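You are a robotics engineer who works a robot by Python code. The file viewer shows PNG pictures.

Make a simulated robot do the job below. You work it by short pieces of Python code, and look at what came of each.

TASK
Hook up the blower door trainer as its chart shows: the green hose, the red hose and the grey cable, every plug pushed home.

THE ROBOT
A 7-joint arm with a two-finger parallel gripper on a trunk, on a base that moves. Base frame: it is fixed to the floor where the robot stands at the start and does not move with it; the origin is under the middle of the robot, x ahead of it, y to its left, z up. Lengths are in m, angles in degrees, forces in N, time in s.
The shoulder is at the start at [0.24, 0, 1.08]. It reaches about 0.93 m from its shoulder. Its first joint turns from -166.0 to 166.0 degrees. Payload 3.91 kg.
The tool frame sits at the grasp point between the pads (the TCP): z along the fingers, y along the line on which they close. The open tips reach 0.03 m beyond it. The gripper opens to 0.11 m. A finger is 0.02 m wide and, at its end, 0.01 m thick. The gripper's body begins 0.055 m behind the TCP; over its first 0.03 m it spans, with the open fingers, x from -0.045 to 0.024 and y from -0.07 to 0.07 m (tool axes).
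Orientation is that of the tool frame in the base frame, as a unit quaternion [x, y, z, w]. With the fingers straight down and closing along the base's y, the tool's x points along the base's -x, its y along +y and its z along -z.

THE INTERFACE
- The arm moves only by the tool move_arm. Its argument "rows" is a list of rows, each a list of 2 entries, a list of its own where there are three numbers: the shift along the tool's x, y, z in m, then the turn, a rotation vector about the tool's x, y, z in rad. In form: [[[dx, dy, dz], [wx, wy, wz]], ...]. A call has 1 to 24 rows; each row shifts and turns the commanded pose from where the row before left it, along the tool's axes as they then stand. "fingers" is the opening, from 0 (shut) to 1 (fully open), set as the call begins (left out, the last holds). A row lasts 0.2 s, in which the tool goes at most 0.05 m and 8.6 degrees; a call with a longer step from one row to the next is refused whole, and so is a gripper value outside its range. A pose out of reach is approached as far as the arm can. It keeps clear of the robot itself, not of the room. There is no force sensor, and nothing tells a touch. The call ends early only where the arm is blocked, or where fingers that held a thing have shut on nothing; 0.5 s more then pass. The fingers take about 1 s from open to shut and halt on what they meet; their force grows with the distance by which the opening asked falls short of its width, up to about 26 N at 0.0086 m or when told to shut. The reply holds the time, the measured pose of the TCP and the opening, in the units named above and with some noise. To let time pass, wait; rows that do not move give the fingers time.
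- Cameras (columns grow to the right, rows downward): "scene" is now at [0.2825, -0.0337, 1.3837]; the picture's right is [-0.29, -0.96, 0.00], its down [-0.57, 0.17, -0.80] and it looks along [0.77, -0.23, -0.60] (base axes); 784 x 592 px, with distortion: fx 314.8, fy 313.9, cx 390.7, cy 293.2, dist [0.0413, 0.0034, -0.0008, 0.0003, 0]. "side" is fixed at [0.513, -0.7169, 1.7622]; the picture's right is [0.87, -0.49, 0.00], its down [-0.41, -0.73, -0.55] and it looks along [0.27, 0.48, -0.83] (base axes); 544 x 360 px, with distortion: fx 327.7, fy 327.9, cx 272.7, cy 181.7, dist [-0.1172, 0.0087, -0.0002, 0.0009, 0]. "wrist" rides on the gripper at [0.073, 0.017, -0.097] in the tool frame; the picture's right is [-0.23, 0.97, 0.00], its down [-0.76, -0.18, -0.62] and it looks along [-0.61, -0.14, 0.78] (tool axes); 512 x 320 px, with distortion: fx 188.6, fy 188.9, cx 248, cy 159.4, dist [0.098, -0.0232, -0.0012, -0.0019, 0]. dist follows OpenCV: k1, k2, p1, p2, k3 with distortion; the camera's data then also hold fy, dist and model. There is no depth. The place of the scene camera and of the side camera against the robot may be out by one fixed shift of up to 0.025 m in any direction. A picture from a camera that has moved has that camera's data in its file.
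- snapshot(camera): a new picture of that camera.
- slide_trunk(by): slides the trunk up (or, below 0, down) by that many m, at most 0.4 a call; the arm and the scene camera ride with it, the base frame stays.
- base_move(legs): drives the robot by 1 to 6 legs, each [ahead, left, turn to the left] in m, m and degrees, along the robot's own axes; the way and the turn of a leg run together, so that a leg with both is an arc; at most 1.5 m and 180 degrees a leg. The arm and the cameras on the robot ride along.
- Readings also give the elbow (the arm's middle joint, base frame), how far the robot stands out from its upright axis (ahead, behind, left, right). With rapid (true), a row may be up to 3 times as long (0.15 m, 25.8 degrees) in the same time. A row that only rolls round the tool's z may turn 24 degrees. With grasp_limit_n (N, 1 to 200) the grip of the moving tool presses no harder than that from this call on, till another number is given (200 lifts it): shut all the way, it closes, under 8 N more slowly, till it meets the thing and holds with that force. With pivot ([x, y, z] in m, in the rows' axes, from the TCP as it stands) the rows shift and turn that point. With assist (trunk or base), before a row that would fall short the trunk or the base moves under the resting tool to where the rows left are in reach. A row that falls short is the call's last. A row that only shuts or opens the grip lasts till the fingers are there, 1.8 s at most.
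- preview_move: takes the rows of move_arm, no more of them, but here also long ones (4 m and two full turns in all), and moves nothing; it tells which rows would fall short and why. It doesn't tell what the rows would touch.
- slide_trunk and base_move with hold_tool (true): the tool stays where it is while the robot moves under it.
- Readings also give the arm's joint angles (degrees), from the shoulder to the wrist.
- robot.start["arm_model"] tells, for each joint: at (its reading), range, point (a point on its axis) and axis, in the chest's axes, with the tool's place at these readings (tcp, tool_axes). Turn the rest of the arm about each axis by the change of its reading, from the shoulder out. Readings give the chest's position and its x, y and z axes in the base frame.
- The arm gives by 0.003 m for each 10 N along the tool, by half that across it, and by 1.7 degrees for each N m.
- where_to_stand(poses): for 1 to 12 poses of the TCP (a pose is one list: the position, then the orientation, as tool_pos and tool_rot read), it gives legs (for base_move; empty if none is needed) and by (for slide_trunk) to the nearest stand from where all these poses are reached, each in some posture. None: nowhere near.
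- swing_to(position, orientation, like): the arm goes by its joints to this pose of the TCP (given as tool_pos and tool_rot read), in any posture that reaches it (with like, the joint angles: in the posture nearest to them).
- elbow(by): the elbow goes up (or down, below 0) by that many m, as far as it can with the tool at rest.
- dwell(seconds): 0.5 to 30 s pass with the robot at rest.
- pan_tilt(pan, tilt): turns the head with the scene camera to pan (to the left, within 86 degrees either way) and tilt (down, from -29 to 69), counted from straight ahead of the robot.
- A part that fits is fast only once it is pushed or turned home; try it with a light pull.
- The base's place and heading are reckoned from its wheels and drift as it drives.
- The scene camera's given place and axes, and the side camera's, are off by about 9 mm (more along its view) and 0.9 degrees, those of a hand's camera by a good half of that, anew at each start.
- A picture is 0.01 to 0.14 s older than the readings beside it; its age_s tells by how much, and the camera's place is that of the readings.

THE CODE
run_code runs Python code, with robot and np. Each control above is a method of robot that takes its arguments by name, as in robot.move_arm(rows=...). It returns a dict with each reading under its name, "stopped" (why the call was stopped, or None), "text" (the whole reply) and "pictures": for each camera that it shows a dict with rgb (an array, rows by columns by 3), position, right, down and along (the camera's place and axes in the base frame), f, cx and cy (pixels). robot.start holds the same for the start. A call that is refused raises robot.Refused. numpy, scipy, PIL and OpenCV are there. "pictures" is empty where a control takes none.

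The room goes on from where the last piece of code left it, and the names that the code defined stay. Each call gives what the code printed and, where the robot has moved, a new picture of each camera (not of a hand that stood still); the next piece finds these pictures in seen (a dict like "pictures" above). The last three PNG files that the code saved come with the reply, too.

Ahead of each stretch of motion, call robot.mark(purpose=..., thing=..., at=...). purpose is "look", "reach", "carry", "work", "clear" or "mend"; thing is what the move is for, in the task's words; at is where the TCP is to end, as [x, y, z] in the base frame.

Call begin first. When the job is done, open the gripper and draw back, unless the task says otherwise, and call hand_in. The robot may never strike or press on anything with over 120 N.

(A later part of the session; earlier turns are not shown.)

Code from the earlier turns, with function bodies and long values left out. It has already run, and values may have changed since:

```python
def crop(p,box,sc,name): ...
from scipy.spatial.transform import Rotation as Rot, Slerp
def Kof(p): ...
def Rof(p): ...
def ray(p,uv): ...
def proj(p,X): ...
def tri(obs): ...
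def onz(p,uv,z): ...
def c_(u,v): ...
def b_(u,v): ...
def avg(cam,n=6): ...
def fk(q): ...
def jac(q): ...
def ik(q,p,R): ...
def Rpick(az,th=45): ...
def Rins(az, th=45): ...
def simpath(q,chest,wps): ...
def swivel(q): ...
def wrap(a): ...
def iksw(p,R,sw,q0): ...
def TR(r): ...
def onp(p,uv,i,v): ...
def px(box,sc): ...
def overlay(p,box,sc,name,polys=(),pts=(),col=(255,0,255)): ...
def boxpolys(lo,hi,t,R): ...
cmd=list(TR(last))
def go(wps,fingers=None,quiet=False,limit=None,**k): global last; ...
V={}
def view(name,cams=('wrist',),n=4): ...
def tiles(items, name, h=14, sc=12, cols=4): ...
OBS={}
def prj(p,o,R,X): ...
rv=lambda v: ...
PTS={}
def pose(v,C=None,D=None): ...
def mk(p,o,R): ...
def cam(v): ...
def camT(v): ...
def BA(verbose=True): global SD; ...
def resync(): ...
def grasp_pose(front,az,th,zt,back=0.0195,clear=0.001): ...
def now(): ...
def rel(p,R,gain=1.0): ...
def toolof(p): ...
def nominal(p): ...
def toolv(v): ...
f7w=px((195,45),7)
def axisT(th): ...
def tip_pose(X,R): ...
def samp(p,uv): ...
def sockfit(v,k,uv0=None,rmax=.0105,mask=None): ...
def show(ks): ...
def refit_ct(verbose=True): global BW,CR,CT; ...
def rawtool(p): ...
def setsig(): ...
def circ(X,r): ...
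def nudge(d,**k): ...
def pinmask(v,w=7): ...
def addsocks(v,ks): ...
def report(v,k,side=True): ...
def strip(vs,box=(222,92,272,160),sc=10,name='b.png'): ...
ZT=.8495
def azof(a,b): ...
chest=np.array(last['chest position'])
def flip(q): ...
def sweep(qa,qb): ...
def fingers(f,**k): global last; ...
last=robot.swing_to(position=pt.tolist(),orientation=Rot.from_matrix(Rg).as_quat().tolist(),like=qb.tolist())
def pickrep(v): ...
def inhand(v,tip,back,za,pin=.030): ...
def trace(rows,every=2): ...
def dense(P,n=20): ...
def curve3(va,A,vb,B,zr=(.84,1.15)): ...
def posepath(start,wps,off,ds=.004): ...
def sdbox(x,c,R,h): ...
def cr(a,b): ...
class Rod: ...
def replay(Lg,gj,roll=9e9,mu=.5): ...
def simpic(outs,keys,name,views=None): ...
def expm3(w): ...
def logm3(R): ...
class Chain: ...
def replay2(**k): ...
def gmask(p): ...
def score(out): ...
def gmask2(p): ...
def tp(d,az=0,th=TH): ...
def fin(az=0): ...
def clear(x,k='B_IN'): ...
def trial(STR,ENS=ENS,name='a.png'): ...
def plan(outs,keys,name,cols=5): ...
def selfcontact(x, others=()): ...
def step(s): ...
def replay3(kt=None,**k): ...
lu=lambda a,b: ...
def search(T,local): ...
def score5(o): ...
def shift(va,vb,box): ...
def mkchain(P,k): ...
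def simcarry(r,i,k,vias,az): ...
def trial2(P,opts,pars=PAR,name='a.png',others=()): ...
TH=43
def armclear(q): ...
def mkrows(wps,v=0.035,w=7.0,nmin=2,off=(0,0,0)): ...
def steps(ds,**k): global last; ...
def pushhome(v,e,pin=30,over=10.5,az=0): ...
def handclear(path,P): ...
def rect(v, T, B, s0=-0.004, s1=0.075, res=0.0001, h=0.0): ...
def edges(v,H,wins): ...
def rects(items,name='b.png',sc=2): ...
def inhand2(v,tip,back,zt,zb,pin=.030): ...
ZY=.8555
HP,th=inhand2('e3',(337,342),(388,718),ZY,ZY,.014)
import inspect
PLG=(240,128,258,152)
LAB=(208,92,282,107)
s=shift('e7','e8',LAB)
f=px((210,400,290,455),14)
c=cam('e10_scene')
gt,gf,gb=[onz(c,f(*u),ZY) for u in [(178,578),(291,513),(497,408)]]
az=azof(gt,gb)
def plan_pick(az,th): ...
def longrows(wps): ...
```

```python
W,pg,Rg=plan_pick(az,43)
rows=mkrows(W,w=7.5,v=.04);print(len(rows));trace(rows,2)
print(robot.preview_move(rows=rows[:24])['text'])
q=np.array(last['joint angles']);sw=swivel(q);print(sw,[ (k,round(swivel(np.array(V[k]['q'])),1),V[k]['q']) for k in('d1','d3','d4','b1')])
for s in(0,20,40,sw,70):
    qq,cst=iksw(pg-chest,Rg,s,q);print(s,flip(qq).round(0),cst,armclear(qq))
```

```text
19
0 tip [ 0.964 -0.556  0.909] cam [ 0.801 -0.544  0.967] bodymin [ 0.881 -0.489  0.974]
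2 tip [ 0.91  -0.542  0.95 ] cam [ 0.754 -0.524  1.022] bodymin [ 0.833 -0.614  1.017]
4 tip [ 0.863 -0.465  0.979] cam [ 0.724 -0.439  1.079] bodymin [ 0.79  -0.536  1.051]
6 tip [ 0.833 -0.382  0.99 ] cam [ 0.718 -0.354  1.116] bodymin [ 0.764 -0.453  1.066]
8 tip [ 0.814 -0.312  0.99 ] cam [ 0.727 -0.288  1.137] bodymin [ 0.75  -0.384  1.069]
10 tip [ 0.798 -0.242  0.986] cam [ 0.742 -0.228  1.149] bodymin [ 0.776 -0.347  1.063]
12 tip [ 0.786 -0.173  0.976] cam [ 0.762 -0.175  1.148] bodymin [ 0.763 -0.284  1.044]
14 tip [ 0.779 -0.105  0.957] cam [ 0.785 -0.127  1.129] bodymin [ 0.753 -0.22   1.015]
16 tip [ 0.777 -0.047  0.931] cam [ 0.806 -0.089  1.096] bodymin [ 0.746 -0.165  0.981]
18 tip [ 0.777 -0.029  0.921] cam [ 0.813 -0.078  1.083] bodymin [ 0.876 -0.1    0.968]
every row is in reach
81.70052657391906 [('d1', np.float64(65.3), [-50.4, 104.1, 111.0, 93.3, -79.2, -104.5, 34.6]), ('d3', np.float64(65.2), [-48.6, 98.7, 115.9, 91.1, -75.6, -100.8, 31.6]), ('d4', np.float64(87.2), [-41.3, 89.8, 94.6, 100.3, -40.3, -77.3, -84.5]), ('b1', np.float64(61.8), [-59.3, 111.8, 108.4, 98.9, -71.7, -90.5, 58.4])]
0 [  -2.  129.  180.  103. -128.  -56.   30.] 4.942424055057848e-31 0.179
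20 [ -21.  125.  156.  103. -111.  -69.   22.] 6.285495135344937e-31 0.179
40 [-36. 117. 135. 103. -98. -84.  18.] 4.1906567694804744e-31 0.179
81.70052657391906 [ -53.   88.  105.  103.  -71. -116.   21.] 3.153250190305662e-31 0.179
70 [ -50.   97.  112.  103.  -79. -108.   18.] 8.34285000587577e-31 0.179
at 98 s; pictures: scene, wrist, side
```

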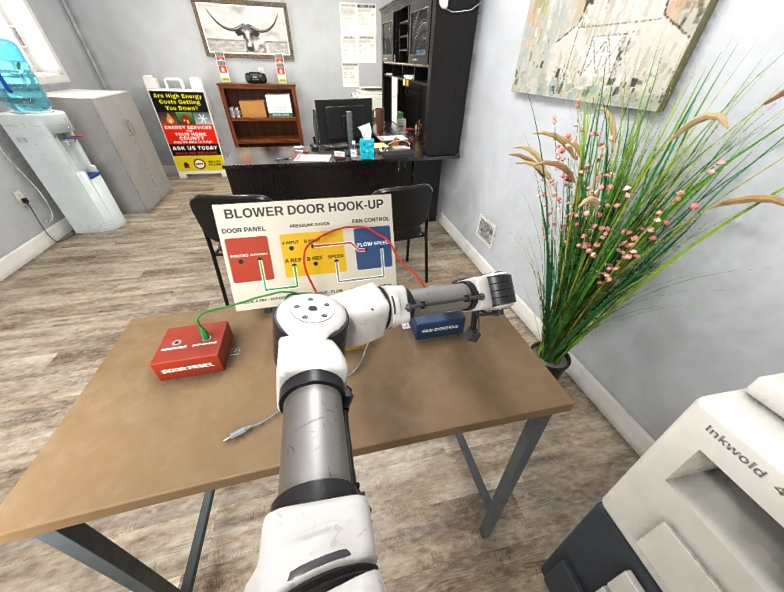

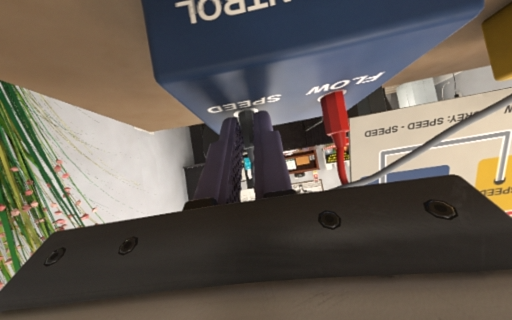

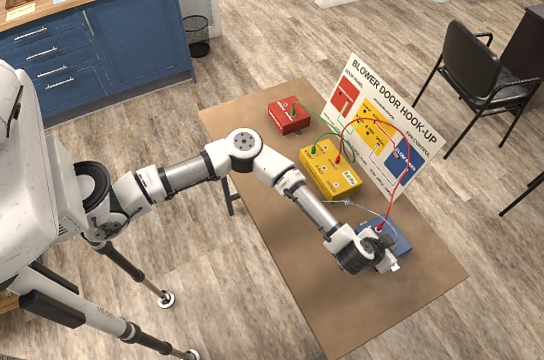

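```python
robot.mark(purpose='clear',thing="grey cable's plug in the fan control's SPEED socket",at=W[0][0].tolist())
fingers(.3)
robot.mark(purpose='reach',thing="grey cable's other plug",at=pg.tolist())
go(W,w=7.5,v=.04)
view('f1',cams=('wrist','scene','side'));OBS['f1']={}
pickrep('f1')
```

```text
t 98.9 grip 0.0327 None
t 103.2 rows 19 pos [ 0.7919 -0.0737  0.9429] err mm [-0.1 -1.5 -1.4] deg [ 0.09  0.15 -0.02] grip 0.0327 q [-49.5, 106.7, 110.6, 105.0, -87.4, -107.1, 19.8] chest [0.246, -0.2186, 1.1396]
cam in tool(meas) [ 0.0755  0.0172 -0.098 ] in tool(cmd) [ 0.0732  0.0168 -0.0982]
C1 [ 0.7873 -0.0606  0.915 ] tool-goal [-0.1775 -0.8176 64.4453]
at 103 s; pictures: scene, wrist, side, a.png
```

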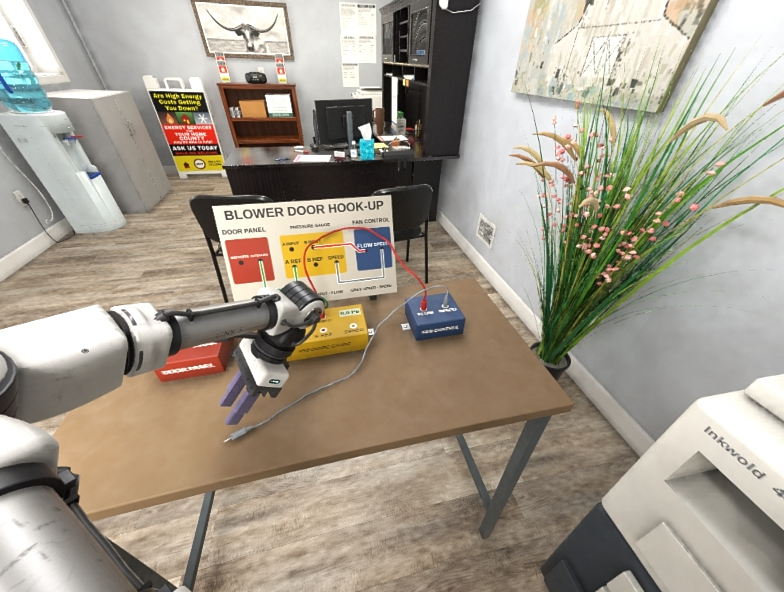

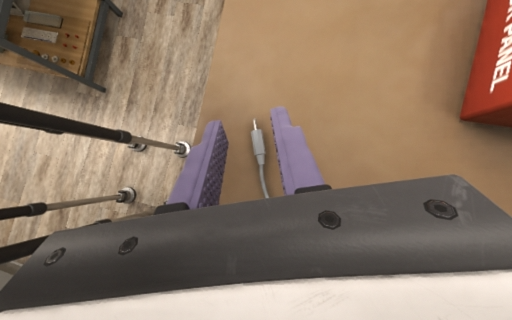

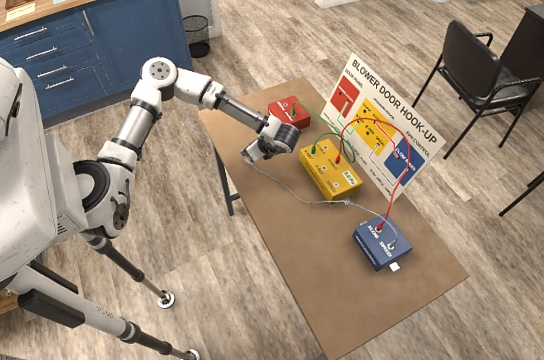

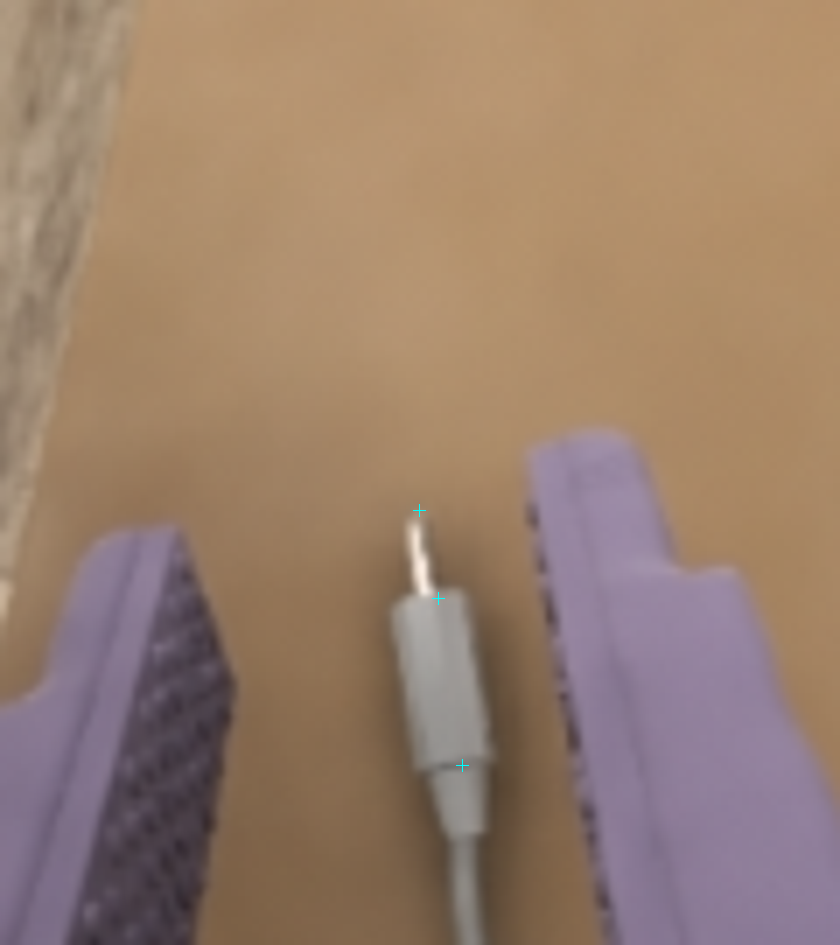

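```python
c=cam('f1');gt,gf,gb=[onz(c,f7w(*u),ZY) for u in [(416,511),(429.5,599),(456,764)]]
az=azof(gt,gb);print(gt,gf,gb,az,np.linalg.norm(gt-gb),np.linalg.norm(gt-gf))
pg,Rg=grasp_pose(gt,az,TH,ZT,back=.0325)
robot.mark(purpose='reach',thing="grey cable's other plug",at=pg.tolist())
go([(pg+[.0002,.0008,.002],Rg)],v=.018)
view('f2',cams=('wrist','scene'));OBS['f2']={}
pickrep('f2')
```

```text
[ 0.7761 -0.0293  0.8555] [ 0.7806 -0.0423  0.8555] [ 0.789  -0.0664  0.8555] 109.0825866386672 0.039243907636680515 0.01372468010483316
t 104.4 rows 4 pos [ 0.7894 -0.0734  0.8793] err mm [-1.9 -1.8 -2. ] deg [0.12 0.23 0.16] grip 0.0327 q [-45.8, 103.8, 119.1, 103.1, -84.9, -100.3, 17.2] chest [0.2475, -0.2188, 1.1409]
cam in tool(meas) [ 0.0753  0.0187 -0.0981] in tool(cmd) [ 0.0728  0.0168 -0.0976]
C1 [ 0.7856 -0.0601  0.8514] tool-goal [-1.0369 -0.1332  0.8209]
at 104 s; pictures: scene, wrist, side, a.png
```

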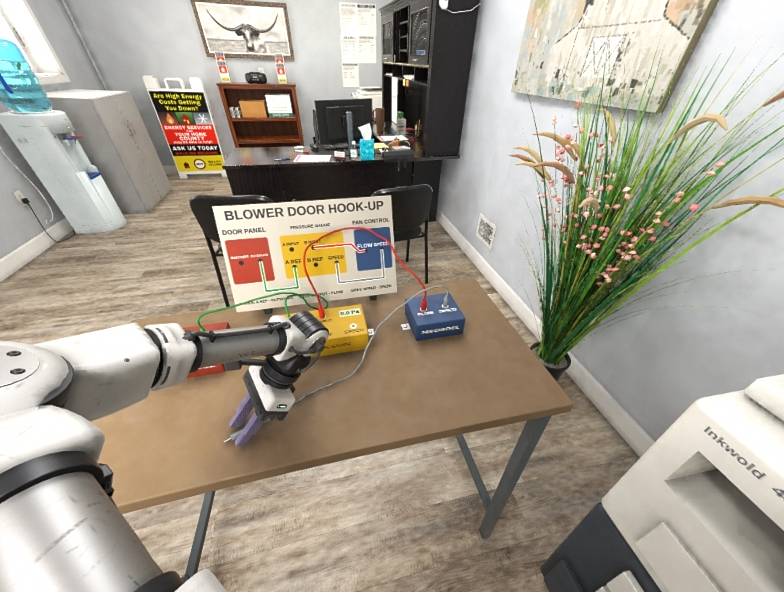

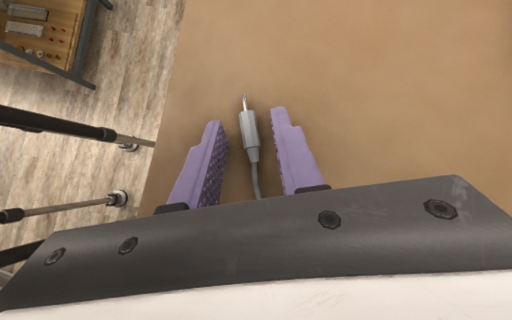

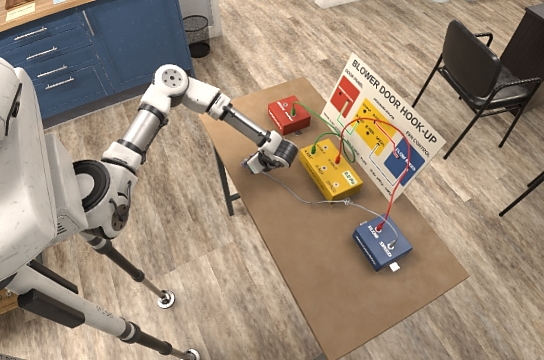

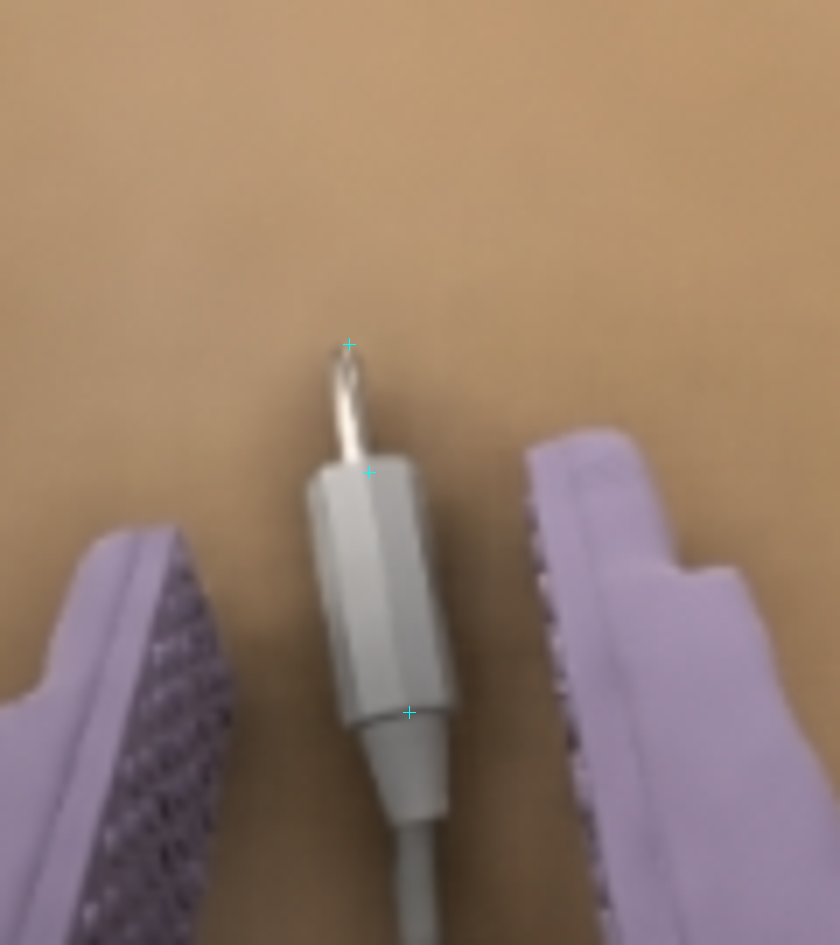

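```python
H0,_=inhand2('f2',(343,346),(401,716),ZY,ZY,pin=.014)
lat=(H0['f'][1]+H0['b'][1])/2;d=cmd[1][:,1]*lat*1e3+[0,0,-1.2];print(d)
nudge(d,fingers=0,nmin=1)
view('f3',cams=('wrist','scene'),n=8);OBS['f3']={}
pickrep('f3')
overlay(cam('e3'),(195,45,315,180),7,'b.png')
```

```text
tip [0.0163 0.0005 0.049 ] back [-0.0124  0.0002  0.0221] len 0.039403042839472435 theta 43.19272536638515 C2 margin 0.0036179826609996314
[ 0.3081  0.1066 -1.2   ]
t 105.2 rows 1 pos [ 0.7901 -0.0734  0.8793] err mm [-1.5 -1.9 -0.8] deg [ 0.09 -0.06  0.22] grip 0.0103 q [-46.0, 103.7, 119.1, 103.3, -84.7, -100.1, 16.9] chest [0.2475, -0.2188, 1.1408]
cam in tool(meas) [ 0.0746  0.0166 -0.0964] in tool(cmd) [ 0.0731  0.0144 -0.0968]
C1 [ 0.7852 -0.0603  0.8505] tool-goal [-1.5383 -0.2744 -0.0299]
at 105 s; pictures: scene, wrist, side, a.png, b.png
```

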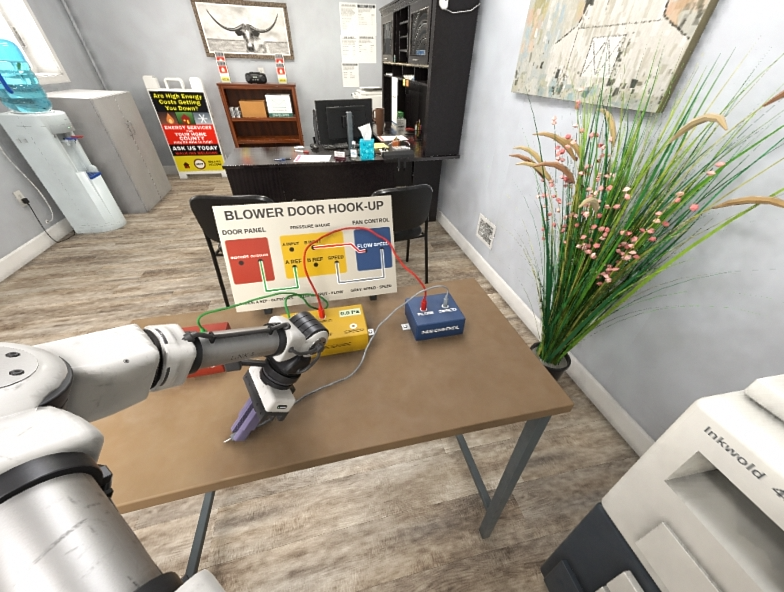

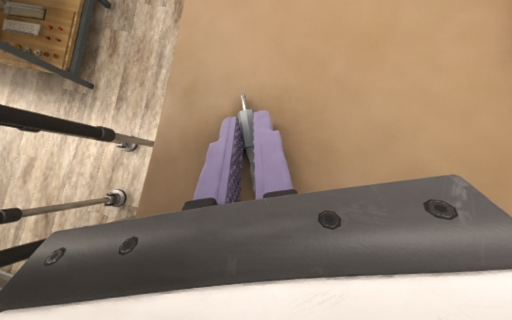

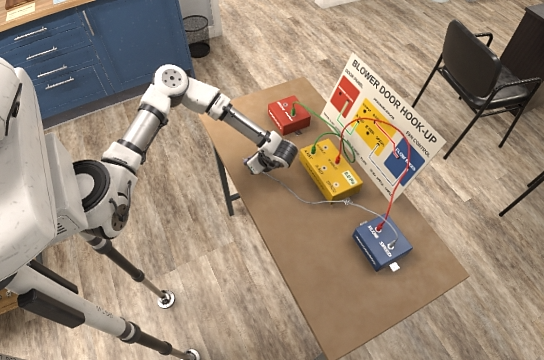

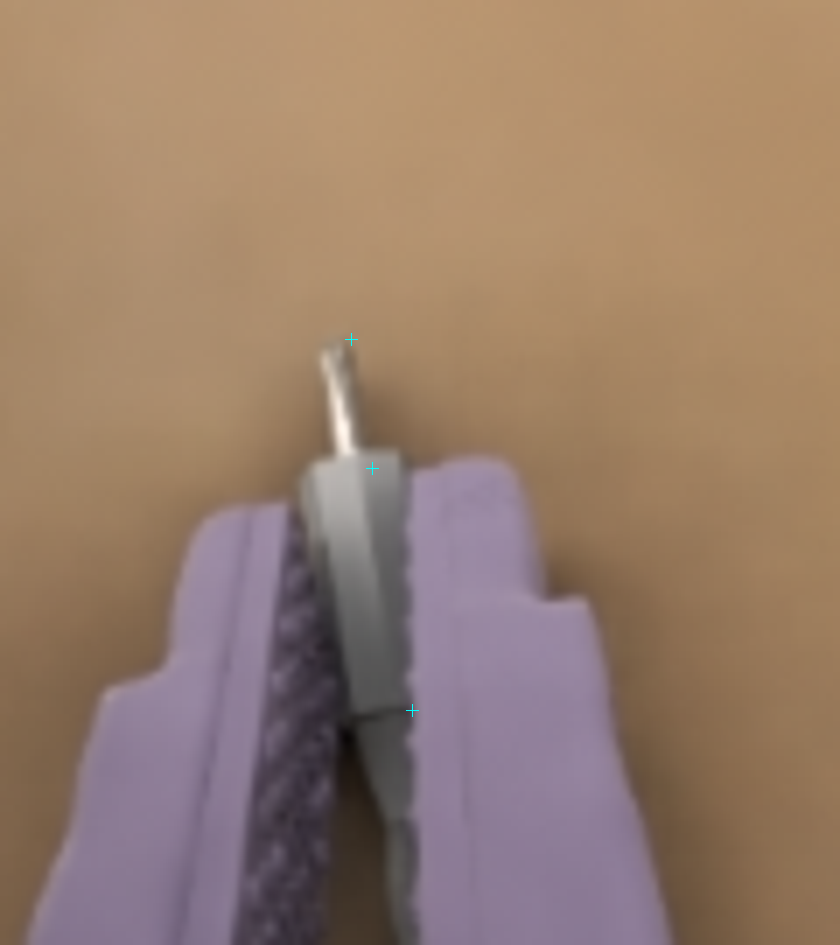

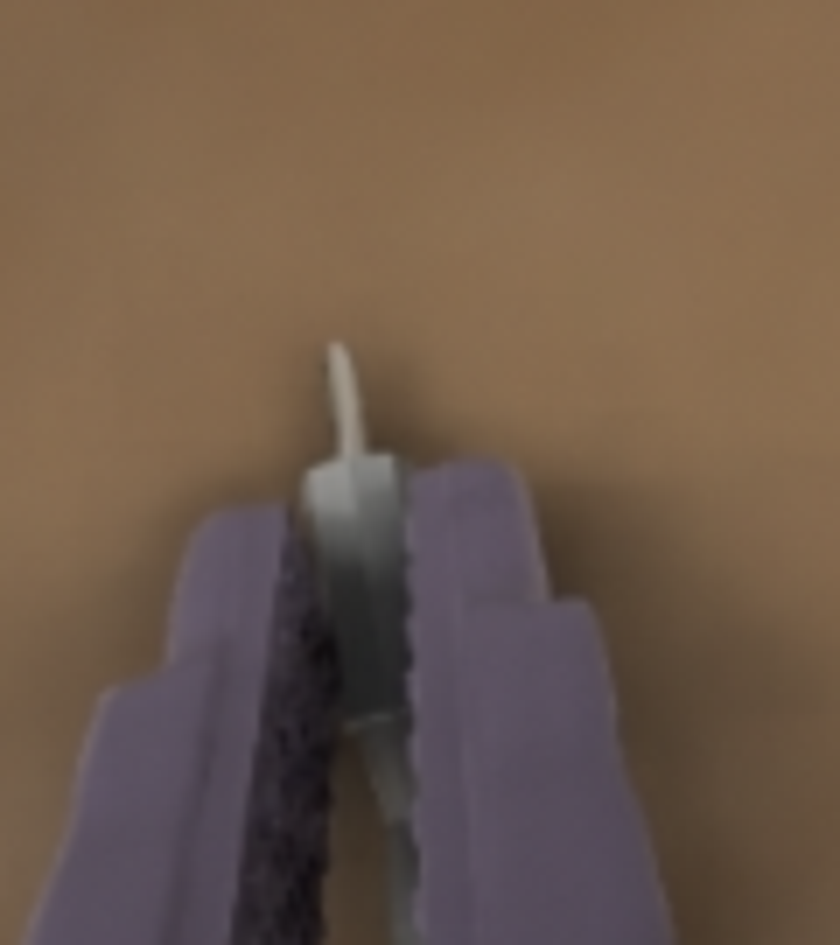

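```python
HPR=HP
HP,th=inhand2('f3',(334,341),(396,714),ZY,ZY,pin=.014)
AZ=0;X=PTS['SPEED'].copy()
W=[(cmd[0]+[.005,-.015,.045],cmd[1]),tp([-.075,.035,.065],AZ,th),tp([-.004,.003,.03],AZ,th),tp([.001,.0011,.0055],AZ,th)]
rows=mkrows(W,off=HP['tip'],v=.03);print(len(rows));trace(rows,2)
print(robot.preview_move(rows=longrows(W+[tp([0,0,-.025],AZ,th)]))['text'])
```

```text
tip [ 0.0172 -0.0002  0.0485] back [-0.0117 -0.0002  0.0215] len 0.03952588353858763 theta 43.027384726919195 C2 margin 0.0038759443487105015
21
0 tip [ 0.778 -0.034  0.877] cam [ 0.815 -0.083  1.039] bodymin [ 0.877 -0.106  0.924]
2 tip [ 0.787 -0.058  0.913] cam [ 0.808 -0.092  1.081] bodymin [ 0.757 -0.174  0.966]
4 tip [ 0.796 -0.088  0.93 ] cam [ 0.788 -0.098  1.103] bodymin [ 0.771 -0.2    0.994]
6 tip [ 0.808 -0.121  0.944] cam [ 0.767 -0.111  1.112] bodymin [ 0.784 -0.227  1.018]
8 tip [ 0.821 -0.157  0.955] cam [ 0.747 -0.132  1.11 ] bodymin [ 0.758 -0.227  1.036]
10 tip [ 0.838 -0.193  0.963] cam [ 0.732 -0.161  1.097] bodymin [ 0.769 -0.261  1.041]
12 tip [ 0.858 -0.227  0.968] cam [ 0.725 -0.196  1.074] bodymin [ 0.783 -0.296  1.042]
14 tip [ 0.882 -0.259  0.97 ] cam [ 0.727 -0.235  1.045] bodymin [ 0.803 -0.328  1.039]
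16 tip [ 0.923 -0.289  0.964] cam [ 0.761 -0.27   1.022] bodymin [ 0.842 -0.218  1.029]
18 tip [ 0.968 -0.306  0.931] cam [ 0.806 -0.288  0.989] bodymin [ 0.888 -0.236  0.996]
20 tip [ 0.971 -0.307  0.911] cam [ 0.809 -0.289  0.97 ] bodymin [ 0.891 -0.237  0.977]
every row is in reach
at 105 s; pictures: scene, wrist, side
```

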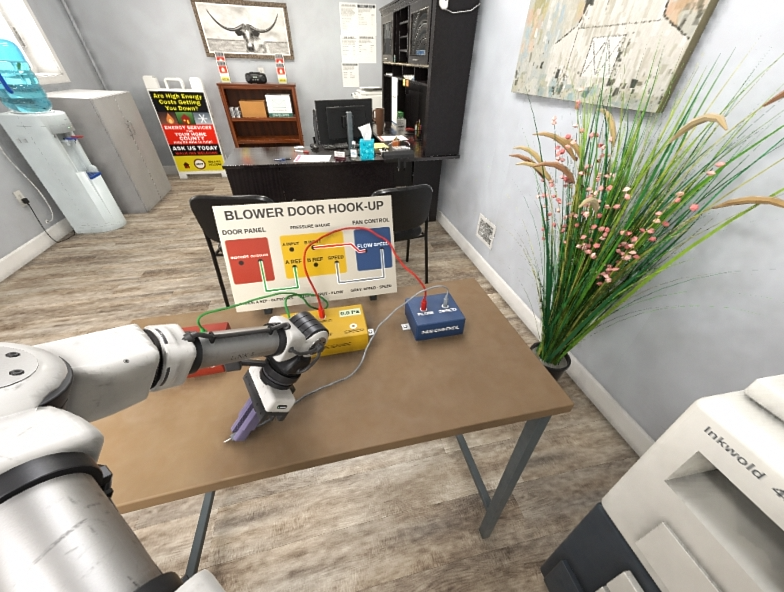

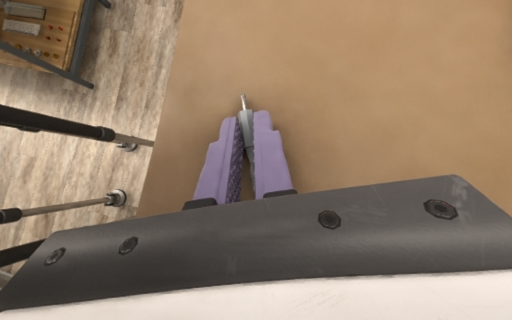

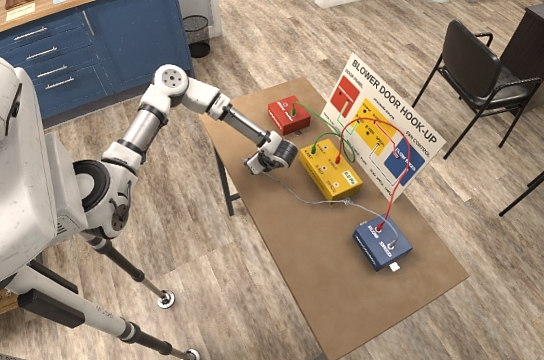

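```python
W=[(cmd[0]+[.005,-.012,.045],cmd[1]),tp([-.06,.035,.09],AZ,th),tp([-.003,.003,.035],AZ,th),tp([.001,.0011,.0058],AZ,th)]
robot.mark(purpose='carry',thing="grey cable's plug to the gauge's SPEED socket",at=W[-1][0].tolist())
go(W,off=HP['tip'],v=.03)
view('f4',cams=('wrist','scene','side'),n=8);OBS['f4']={}
e=report('f4','SPEED')
```

```text
t 109.9 rows 22 pos [ 0.9491 -0.3095  0.9556] err mm [ 1.6 -2.5 -1.6] deg [ 0.06 -0.21  0.15] grip 0.0103 q [-43.8, 92.0, 97.3, 111.8, -42.3, -68.7, -80.2] chest [0.2459, -0.2185, 1.1355]
cam in tool(meas) [ 0.0725  0.0189 -0.0988] in tool(cmd) [ 0.073   0.0161 -0.0963]
SPEED [ 0.9702 -0.3083  0.9058] tip - socket [ 2.3638 -0.5177  4.5696] front [ 2.3059 -0.5069 18.5695] axis [ 0.0041 -0.0008 -1.    ] tool-cmd [ 1.175  -1.6749 -1.3289]
at 110 s; pictures: scene, wrist, side, a.png
```

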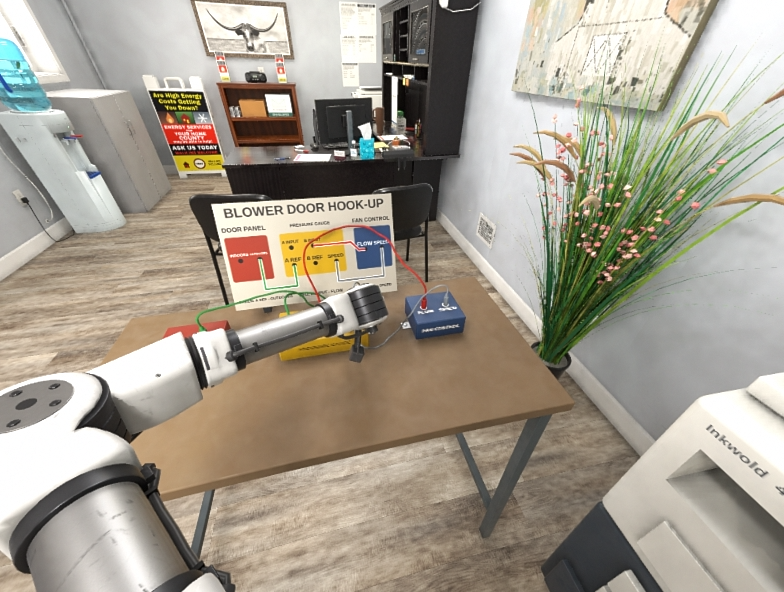

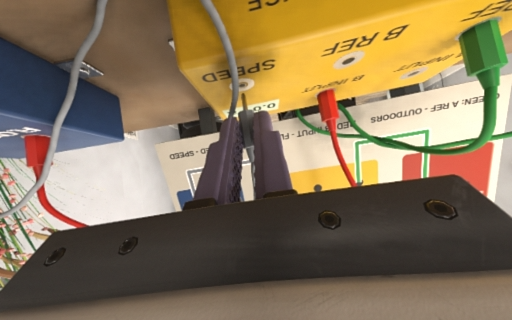

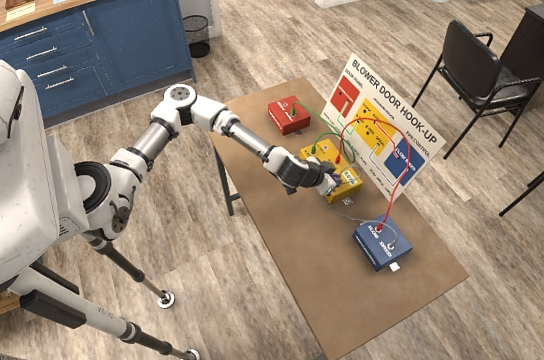

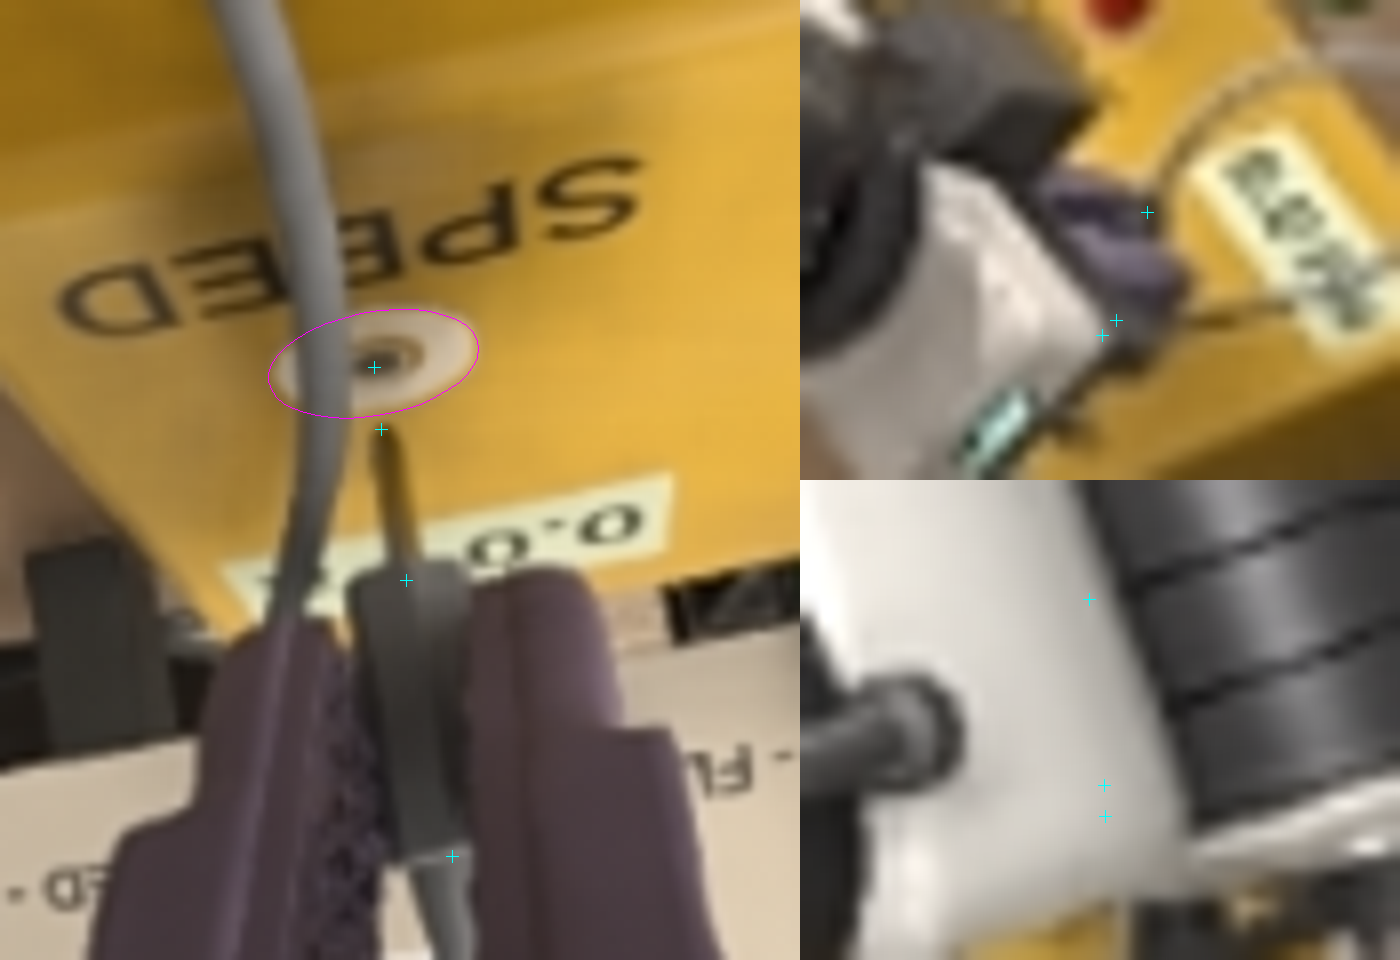

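```python
view('f4',cams=('wrist','scene','side'),n=16);OBS['f4']={}
overlay(cam('f4_side'),(305,150,405,260),10,'a.png')
overlay(cam('f4_scene'),(330,270,470,370),9,'b.png')
overlay(cam('f4'),(0,0,400,240),4,'c.png')
```

```text
cam in tool(meas) [ 0.0725  0.0189 -0.0988] in tool(cmd) [ 0.073   0.0161 -0.0963]
at 110 s; pictures: a.png, b.png, c.png
```

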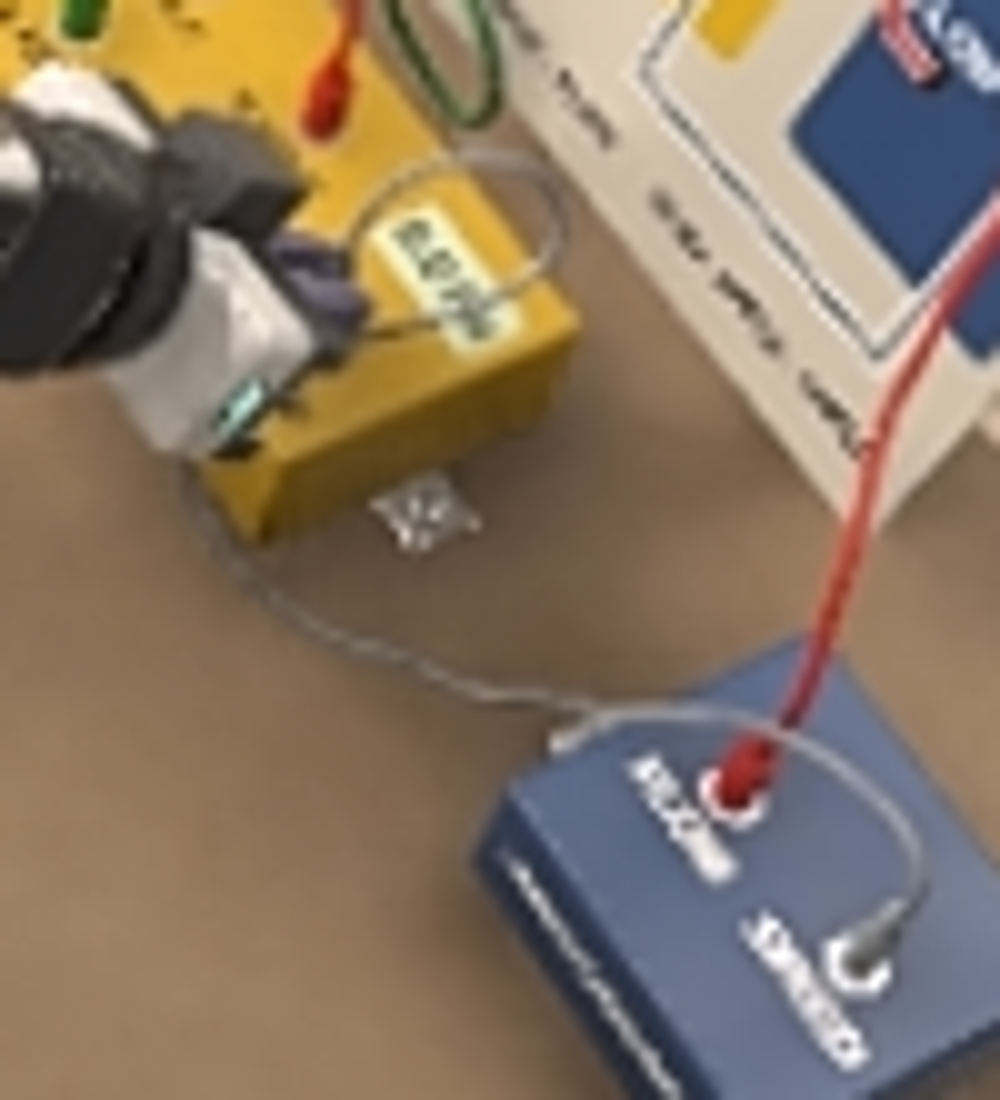

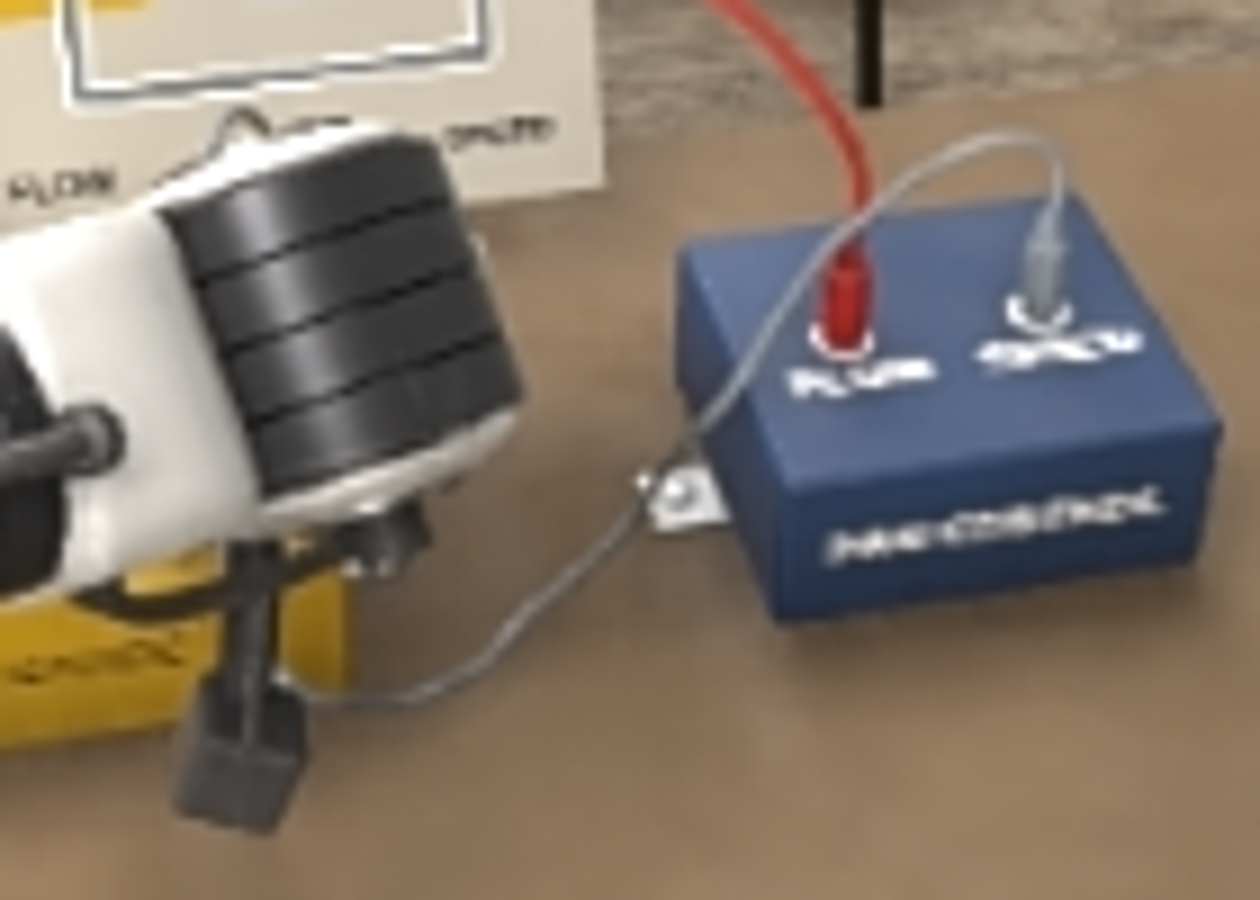

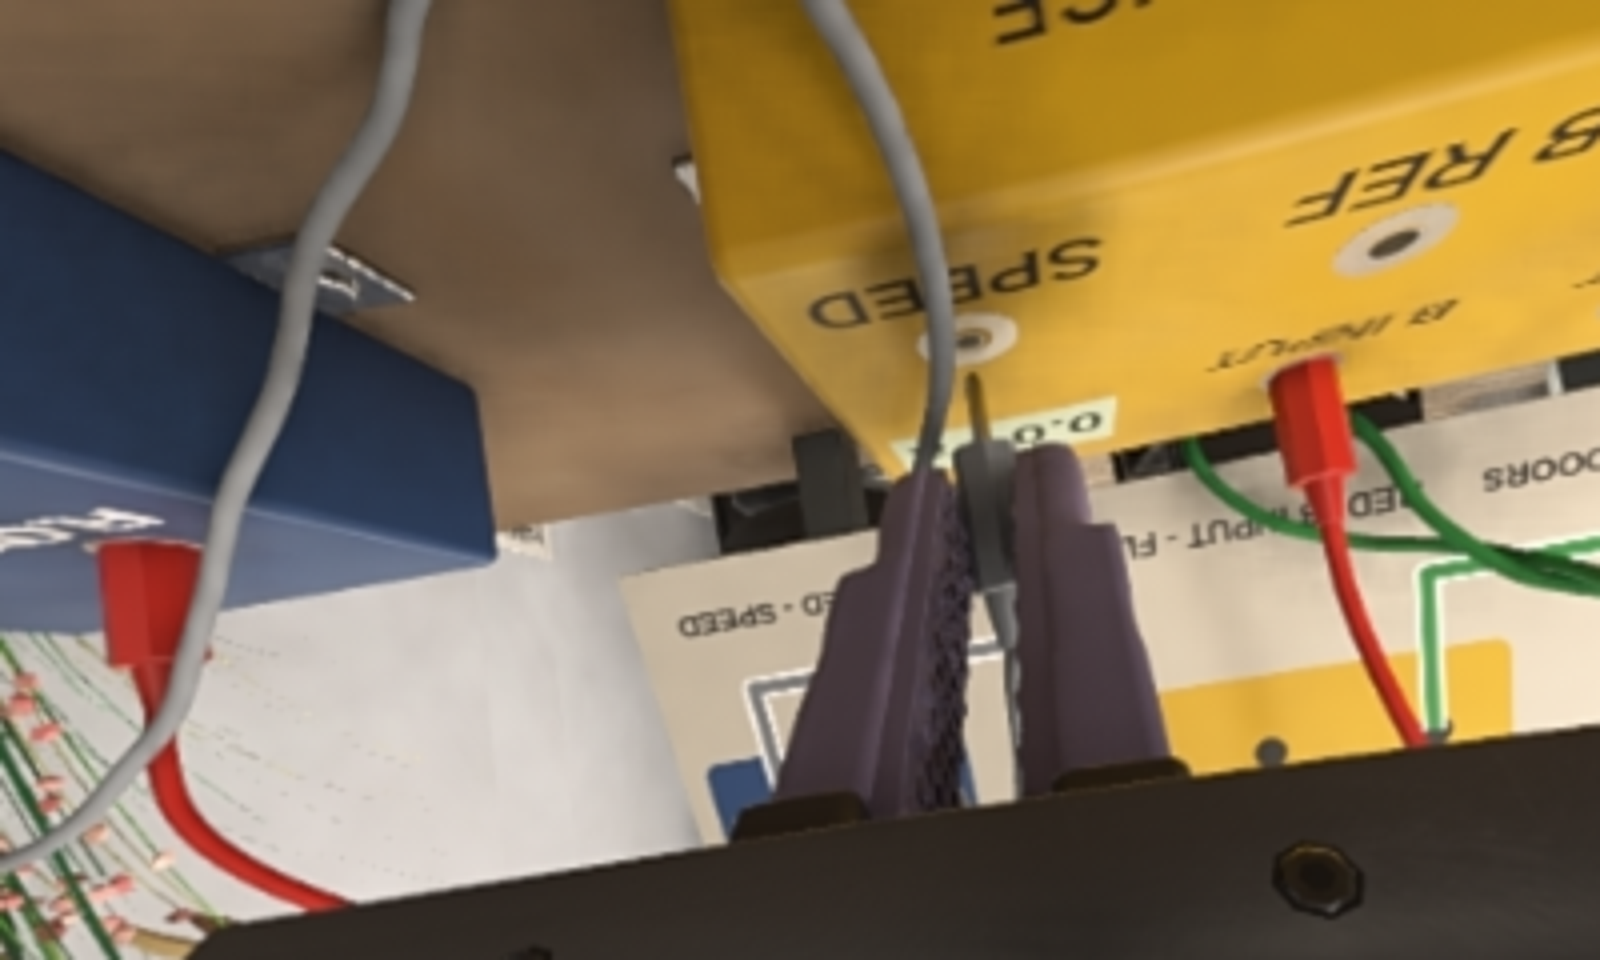

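```python
c=cam('f4');f4=px((0,0,400,240),4)
print('corner',onz(c,f4(725,278),.905),'far',onz(c,f4(895,475),.905))
for u in [(925,230),(935,280),(940,340),(938,410),(922,470)]:
    print(u,[onz(c,f4(*u),z).round(3) for z in(.908,.914,.92)])
cs=cam('f4_side');fs=px((305,150,405,260),10)
for u in [(365,335),(430,325),(500,295),(555,255),(565,210),(490,155)]:
    print('side',u,[onz(cs,fs(*u),z).round(3) for z in(.91,.92,.935,.96)])
AZ=-28
W=[tp([-.008,-.055,.007],-18,th),tp([.0,.0,.006],AZ,th)]
rows=mkrows(W,off=HP['tip'],v=.018);print(len(rows));trace(rows,1)
print(robot.preview_move(rows=longrows(W+[tp([0,0,-.025],AZ,th)]))['text'])
Pobs=np.array([PTS[k]+[0,0,z] for k in('A_REF','B_IN','FLOW','FSPEED') for z in np.arange(0,.12,.01)])
print(handclear(W+[tp([0,0,-.014],AZ,th)],Pobs))
```

```text
corner [ 0.9378 -0.3366  0.905 ] far [ 1.0339 -0.3409  0.905 ]
(925, 230) [array([ 0.934, -0.307,  0.908]), array([ 0.925, -0.306,  0.914]), array([ 0.915, -0.304,  0.92 ])]
(935, 280) [array([ 0.945, -0.308,  0.908]), array([ 0.935, -0.307,  0.914]), array([ 0.925, -0.305,  0.92 ])]
(940, 340) [array([ 0.962, -0.312,  0.908]), array([ 0.95 , -0.31 ,  0.914]), array([ 0.938, -0.308,  0.92 ])]
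(938, 410) [array([ 0.991, -0.319,  0.908]), array([ 0.976, -0.316,  0.914]), array([ 0.961, -0.314,  0.92 ])]
(922, 470) [array([ 1.025, -0.332,  0.908]), array([ 1.007, -0.328,  0.914]), array([ 0.989, -0.324,  0.92 ])]
side (365, 335) [array([ 0.985, -0.316,  0.91 ]), array([ 0.979, -0.32 ,  0.92 ]), array([ 0.971, -0.327,  0.935]), array([ 0.957, -0.339,  0.96 ])]
side (430, 325) [array([ 1.005, -0.323,  0.91 ]), array([ 0.999, -0.327,  0.92 ]), array([ 0.99 , -0.334,  0.935]), array([ 0.976, -0.346,  0.96 ])]
side (500, 295) [array([ 1.032, -0.325,  0.91 ]), array([ 1.025, -0.329,  0.92 ]), array([ 1.016, -0.336,  0.935]), array([ 1.001, -0.347,  0.96 ])]
side (555, 255) [array([ 1.057, -0.321,  0.91 ]), array([ 1.05 , -0.326,  0.92 ]), array([ 1.041, -0.332,  0.935]), array([ 1.025, -0.344,  0.96 ])]
side (565, 210) [array([ 1.071, -0.308,  0.91 ]), array([ 1.064, -0.313,  0.92 ]), array([ 1.054, -0.32 ,  0.935]), array([ 1.038, -0.332,  0.96 ])]
side (490, 155) [array([ 1.063, -0.278,  0.91 ]), array([ 1.057, -0.284,  0.92 ]), array([ 1.047, -0.291,  0.935]), array([ 1.031, -0.304,  0.96 ])]
7
0 tip [ 0.968 -0.326  0.912] cam [ 0.808 -0.298  0.971] bodymin [ 0.892 -0.251  0.978]
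1 tip [ 0.964 -0.352  0.913] cam [ 0.808 -0.305  0.971] bodymin [ 0.898 -0.268  0.978]
2 tip [ 0.962 -0.363  0.913] cam [ 0.812 -0.299  0.971] bodymin [ 0.906 -0.273  0.978]
3 tip [ 0.963 -0.36   0.913] cam [ 0.817 -0.286  0.971] bodymin [ 0.912 -0.266  0.978]
4 tip [ 0.964 -0.348  0.912] cam [ 0.823 -0.266  0.971] bodymin [ 0.919 -0.251  0.978]
5 tip [ 0.968 -0.324  0.912] cam [ 0.831 -0.235  0.971] bodymin [ 0.928 -0.225  0.978]
6 tip [ 0.97  -0.308  0.912] cam [ 0.836 -0.216  0.97 ] bodymin [ 0.932 -0.209  0.977]
every row is in reach
0.0627667769255105
at 110 s; pictures: scene, wrist, side
```

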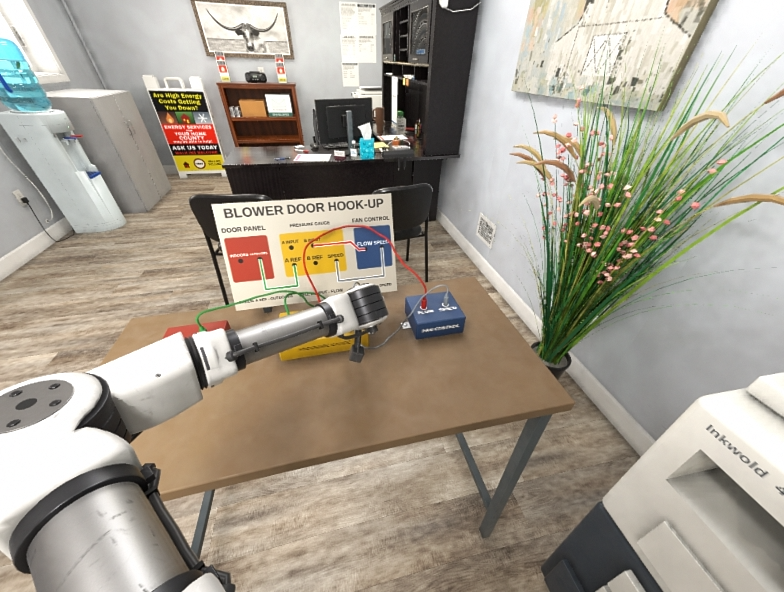

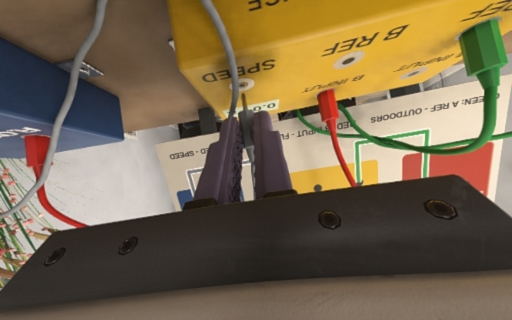

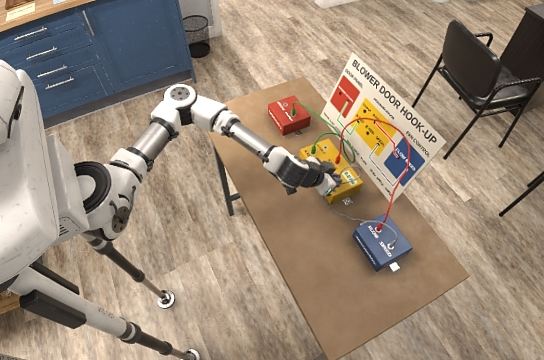

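```python
W=[tp([-.002,-.008,.0042],-3,th),tp([-.014,-.052,.004],-20,th)]
robot.mark(purpose='mend',thing="grey cable's slack, which lies beside the gauge's SPEED socket",at=W[-1][0].tolist())
go(W,off=HP['tip'],v=.014)
view('f5',cams=('wrist','scene','side'),n=8);OBS['f5']={}
overlay(cam('f5_side'),(305,150,405,260),9,'a.png')
overlay(cam('f5'),(0,0,400,240),3,'b.png')
```

```text
t 111.3 rows 4 pos [ 0.9332 -0.3524  0.955 ] err mm [-0.8 -0.4 -0.4] deg [ 0.17 -0.2  -0.12] grip 0.0103 q [-45.2, 92.8, 98.0, 113.1, -47.5, -53.9, -64.3] chest [0.2462, -0.2179, 1.1349]
cam in tool(meas) [ 0.0719  0.0164 -0.0972] in tool(cmd) [ 0.0727  0.016  -0.0972]
at 111 s; pictures: scene, wrist, side, a.png, b.png
```

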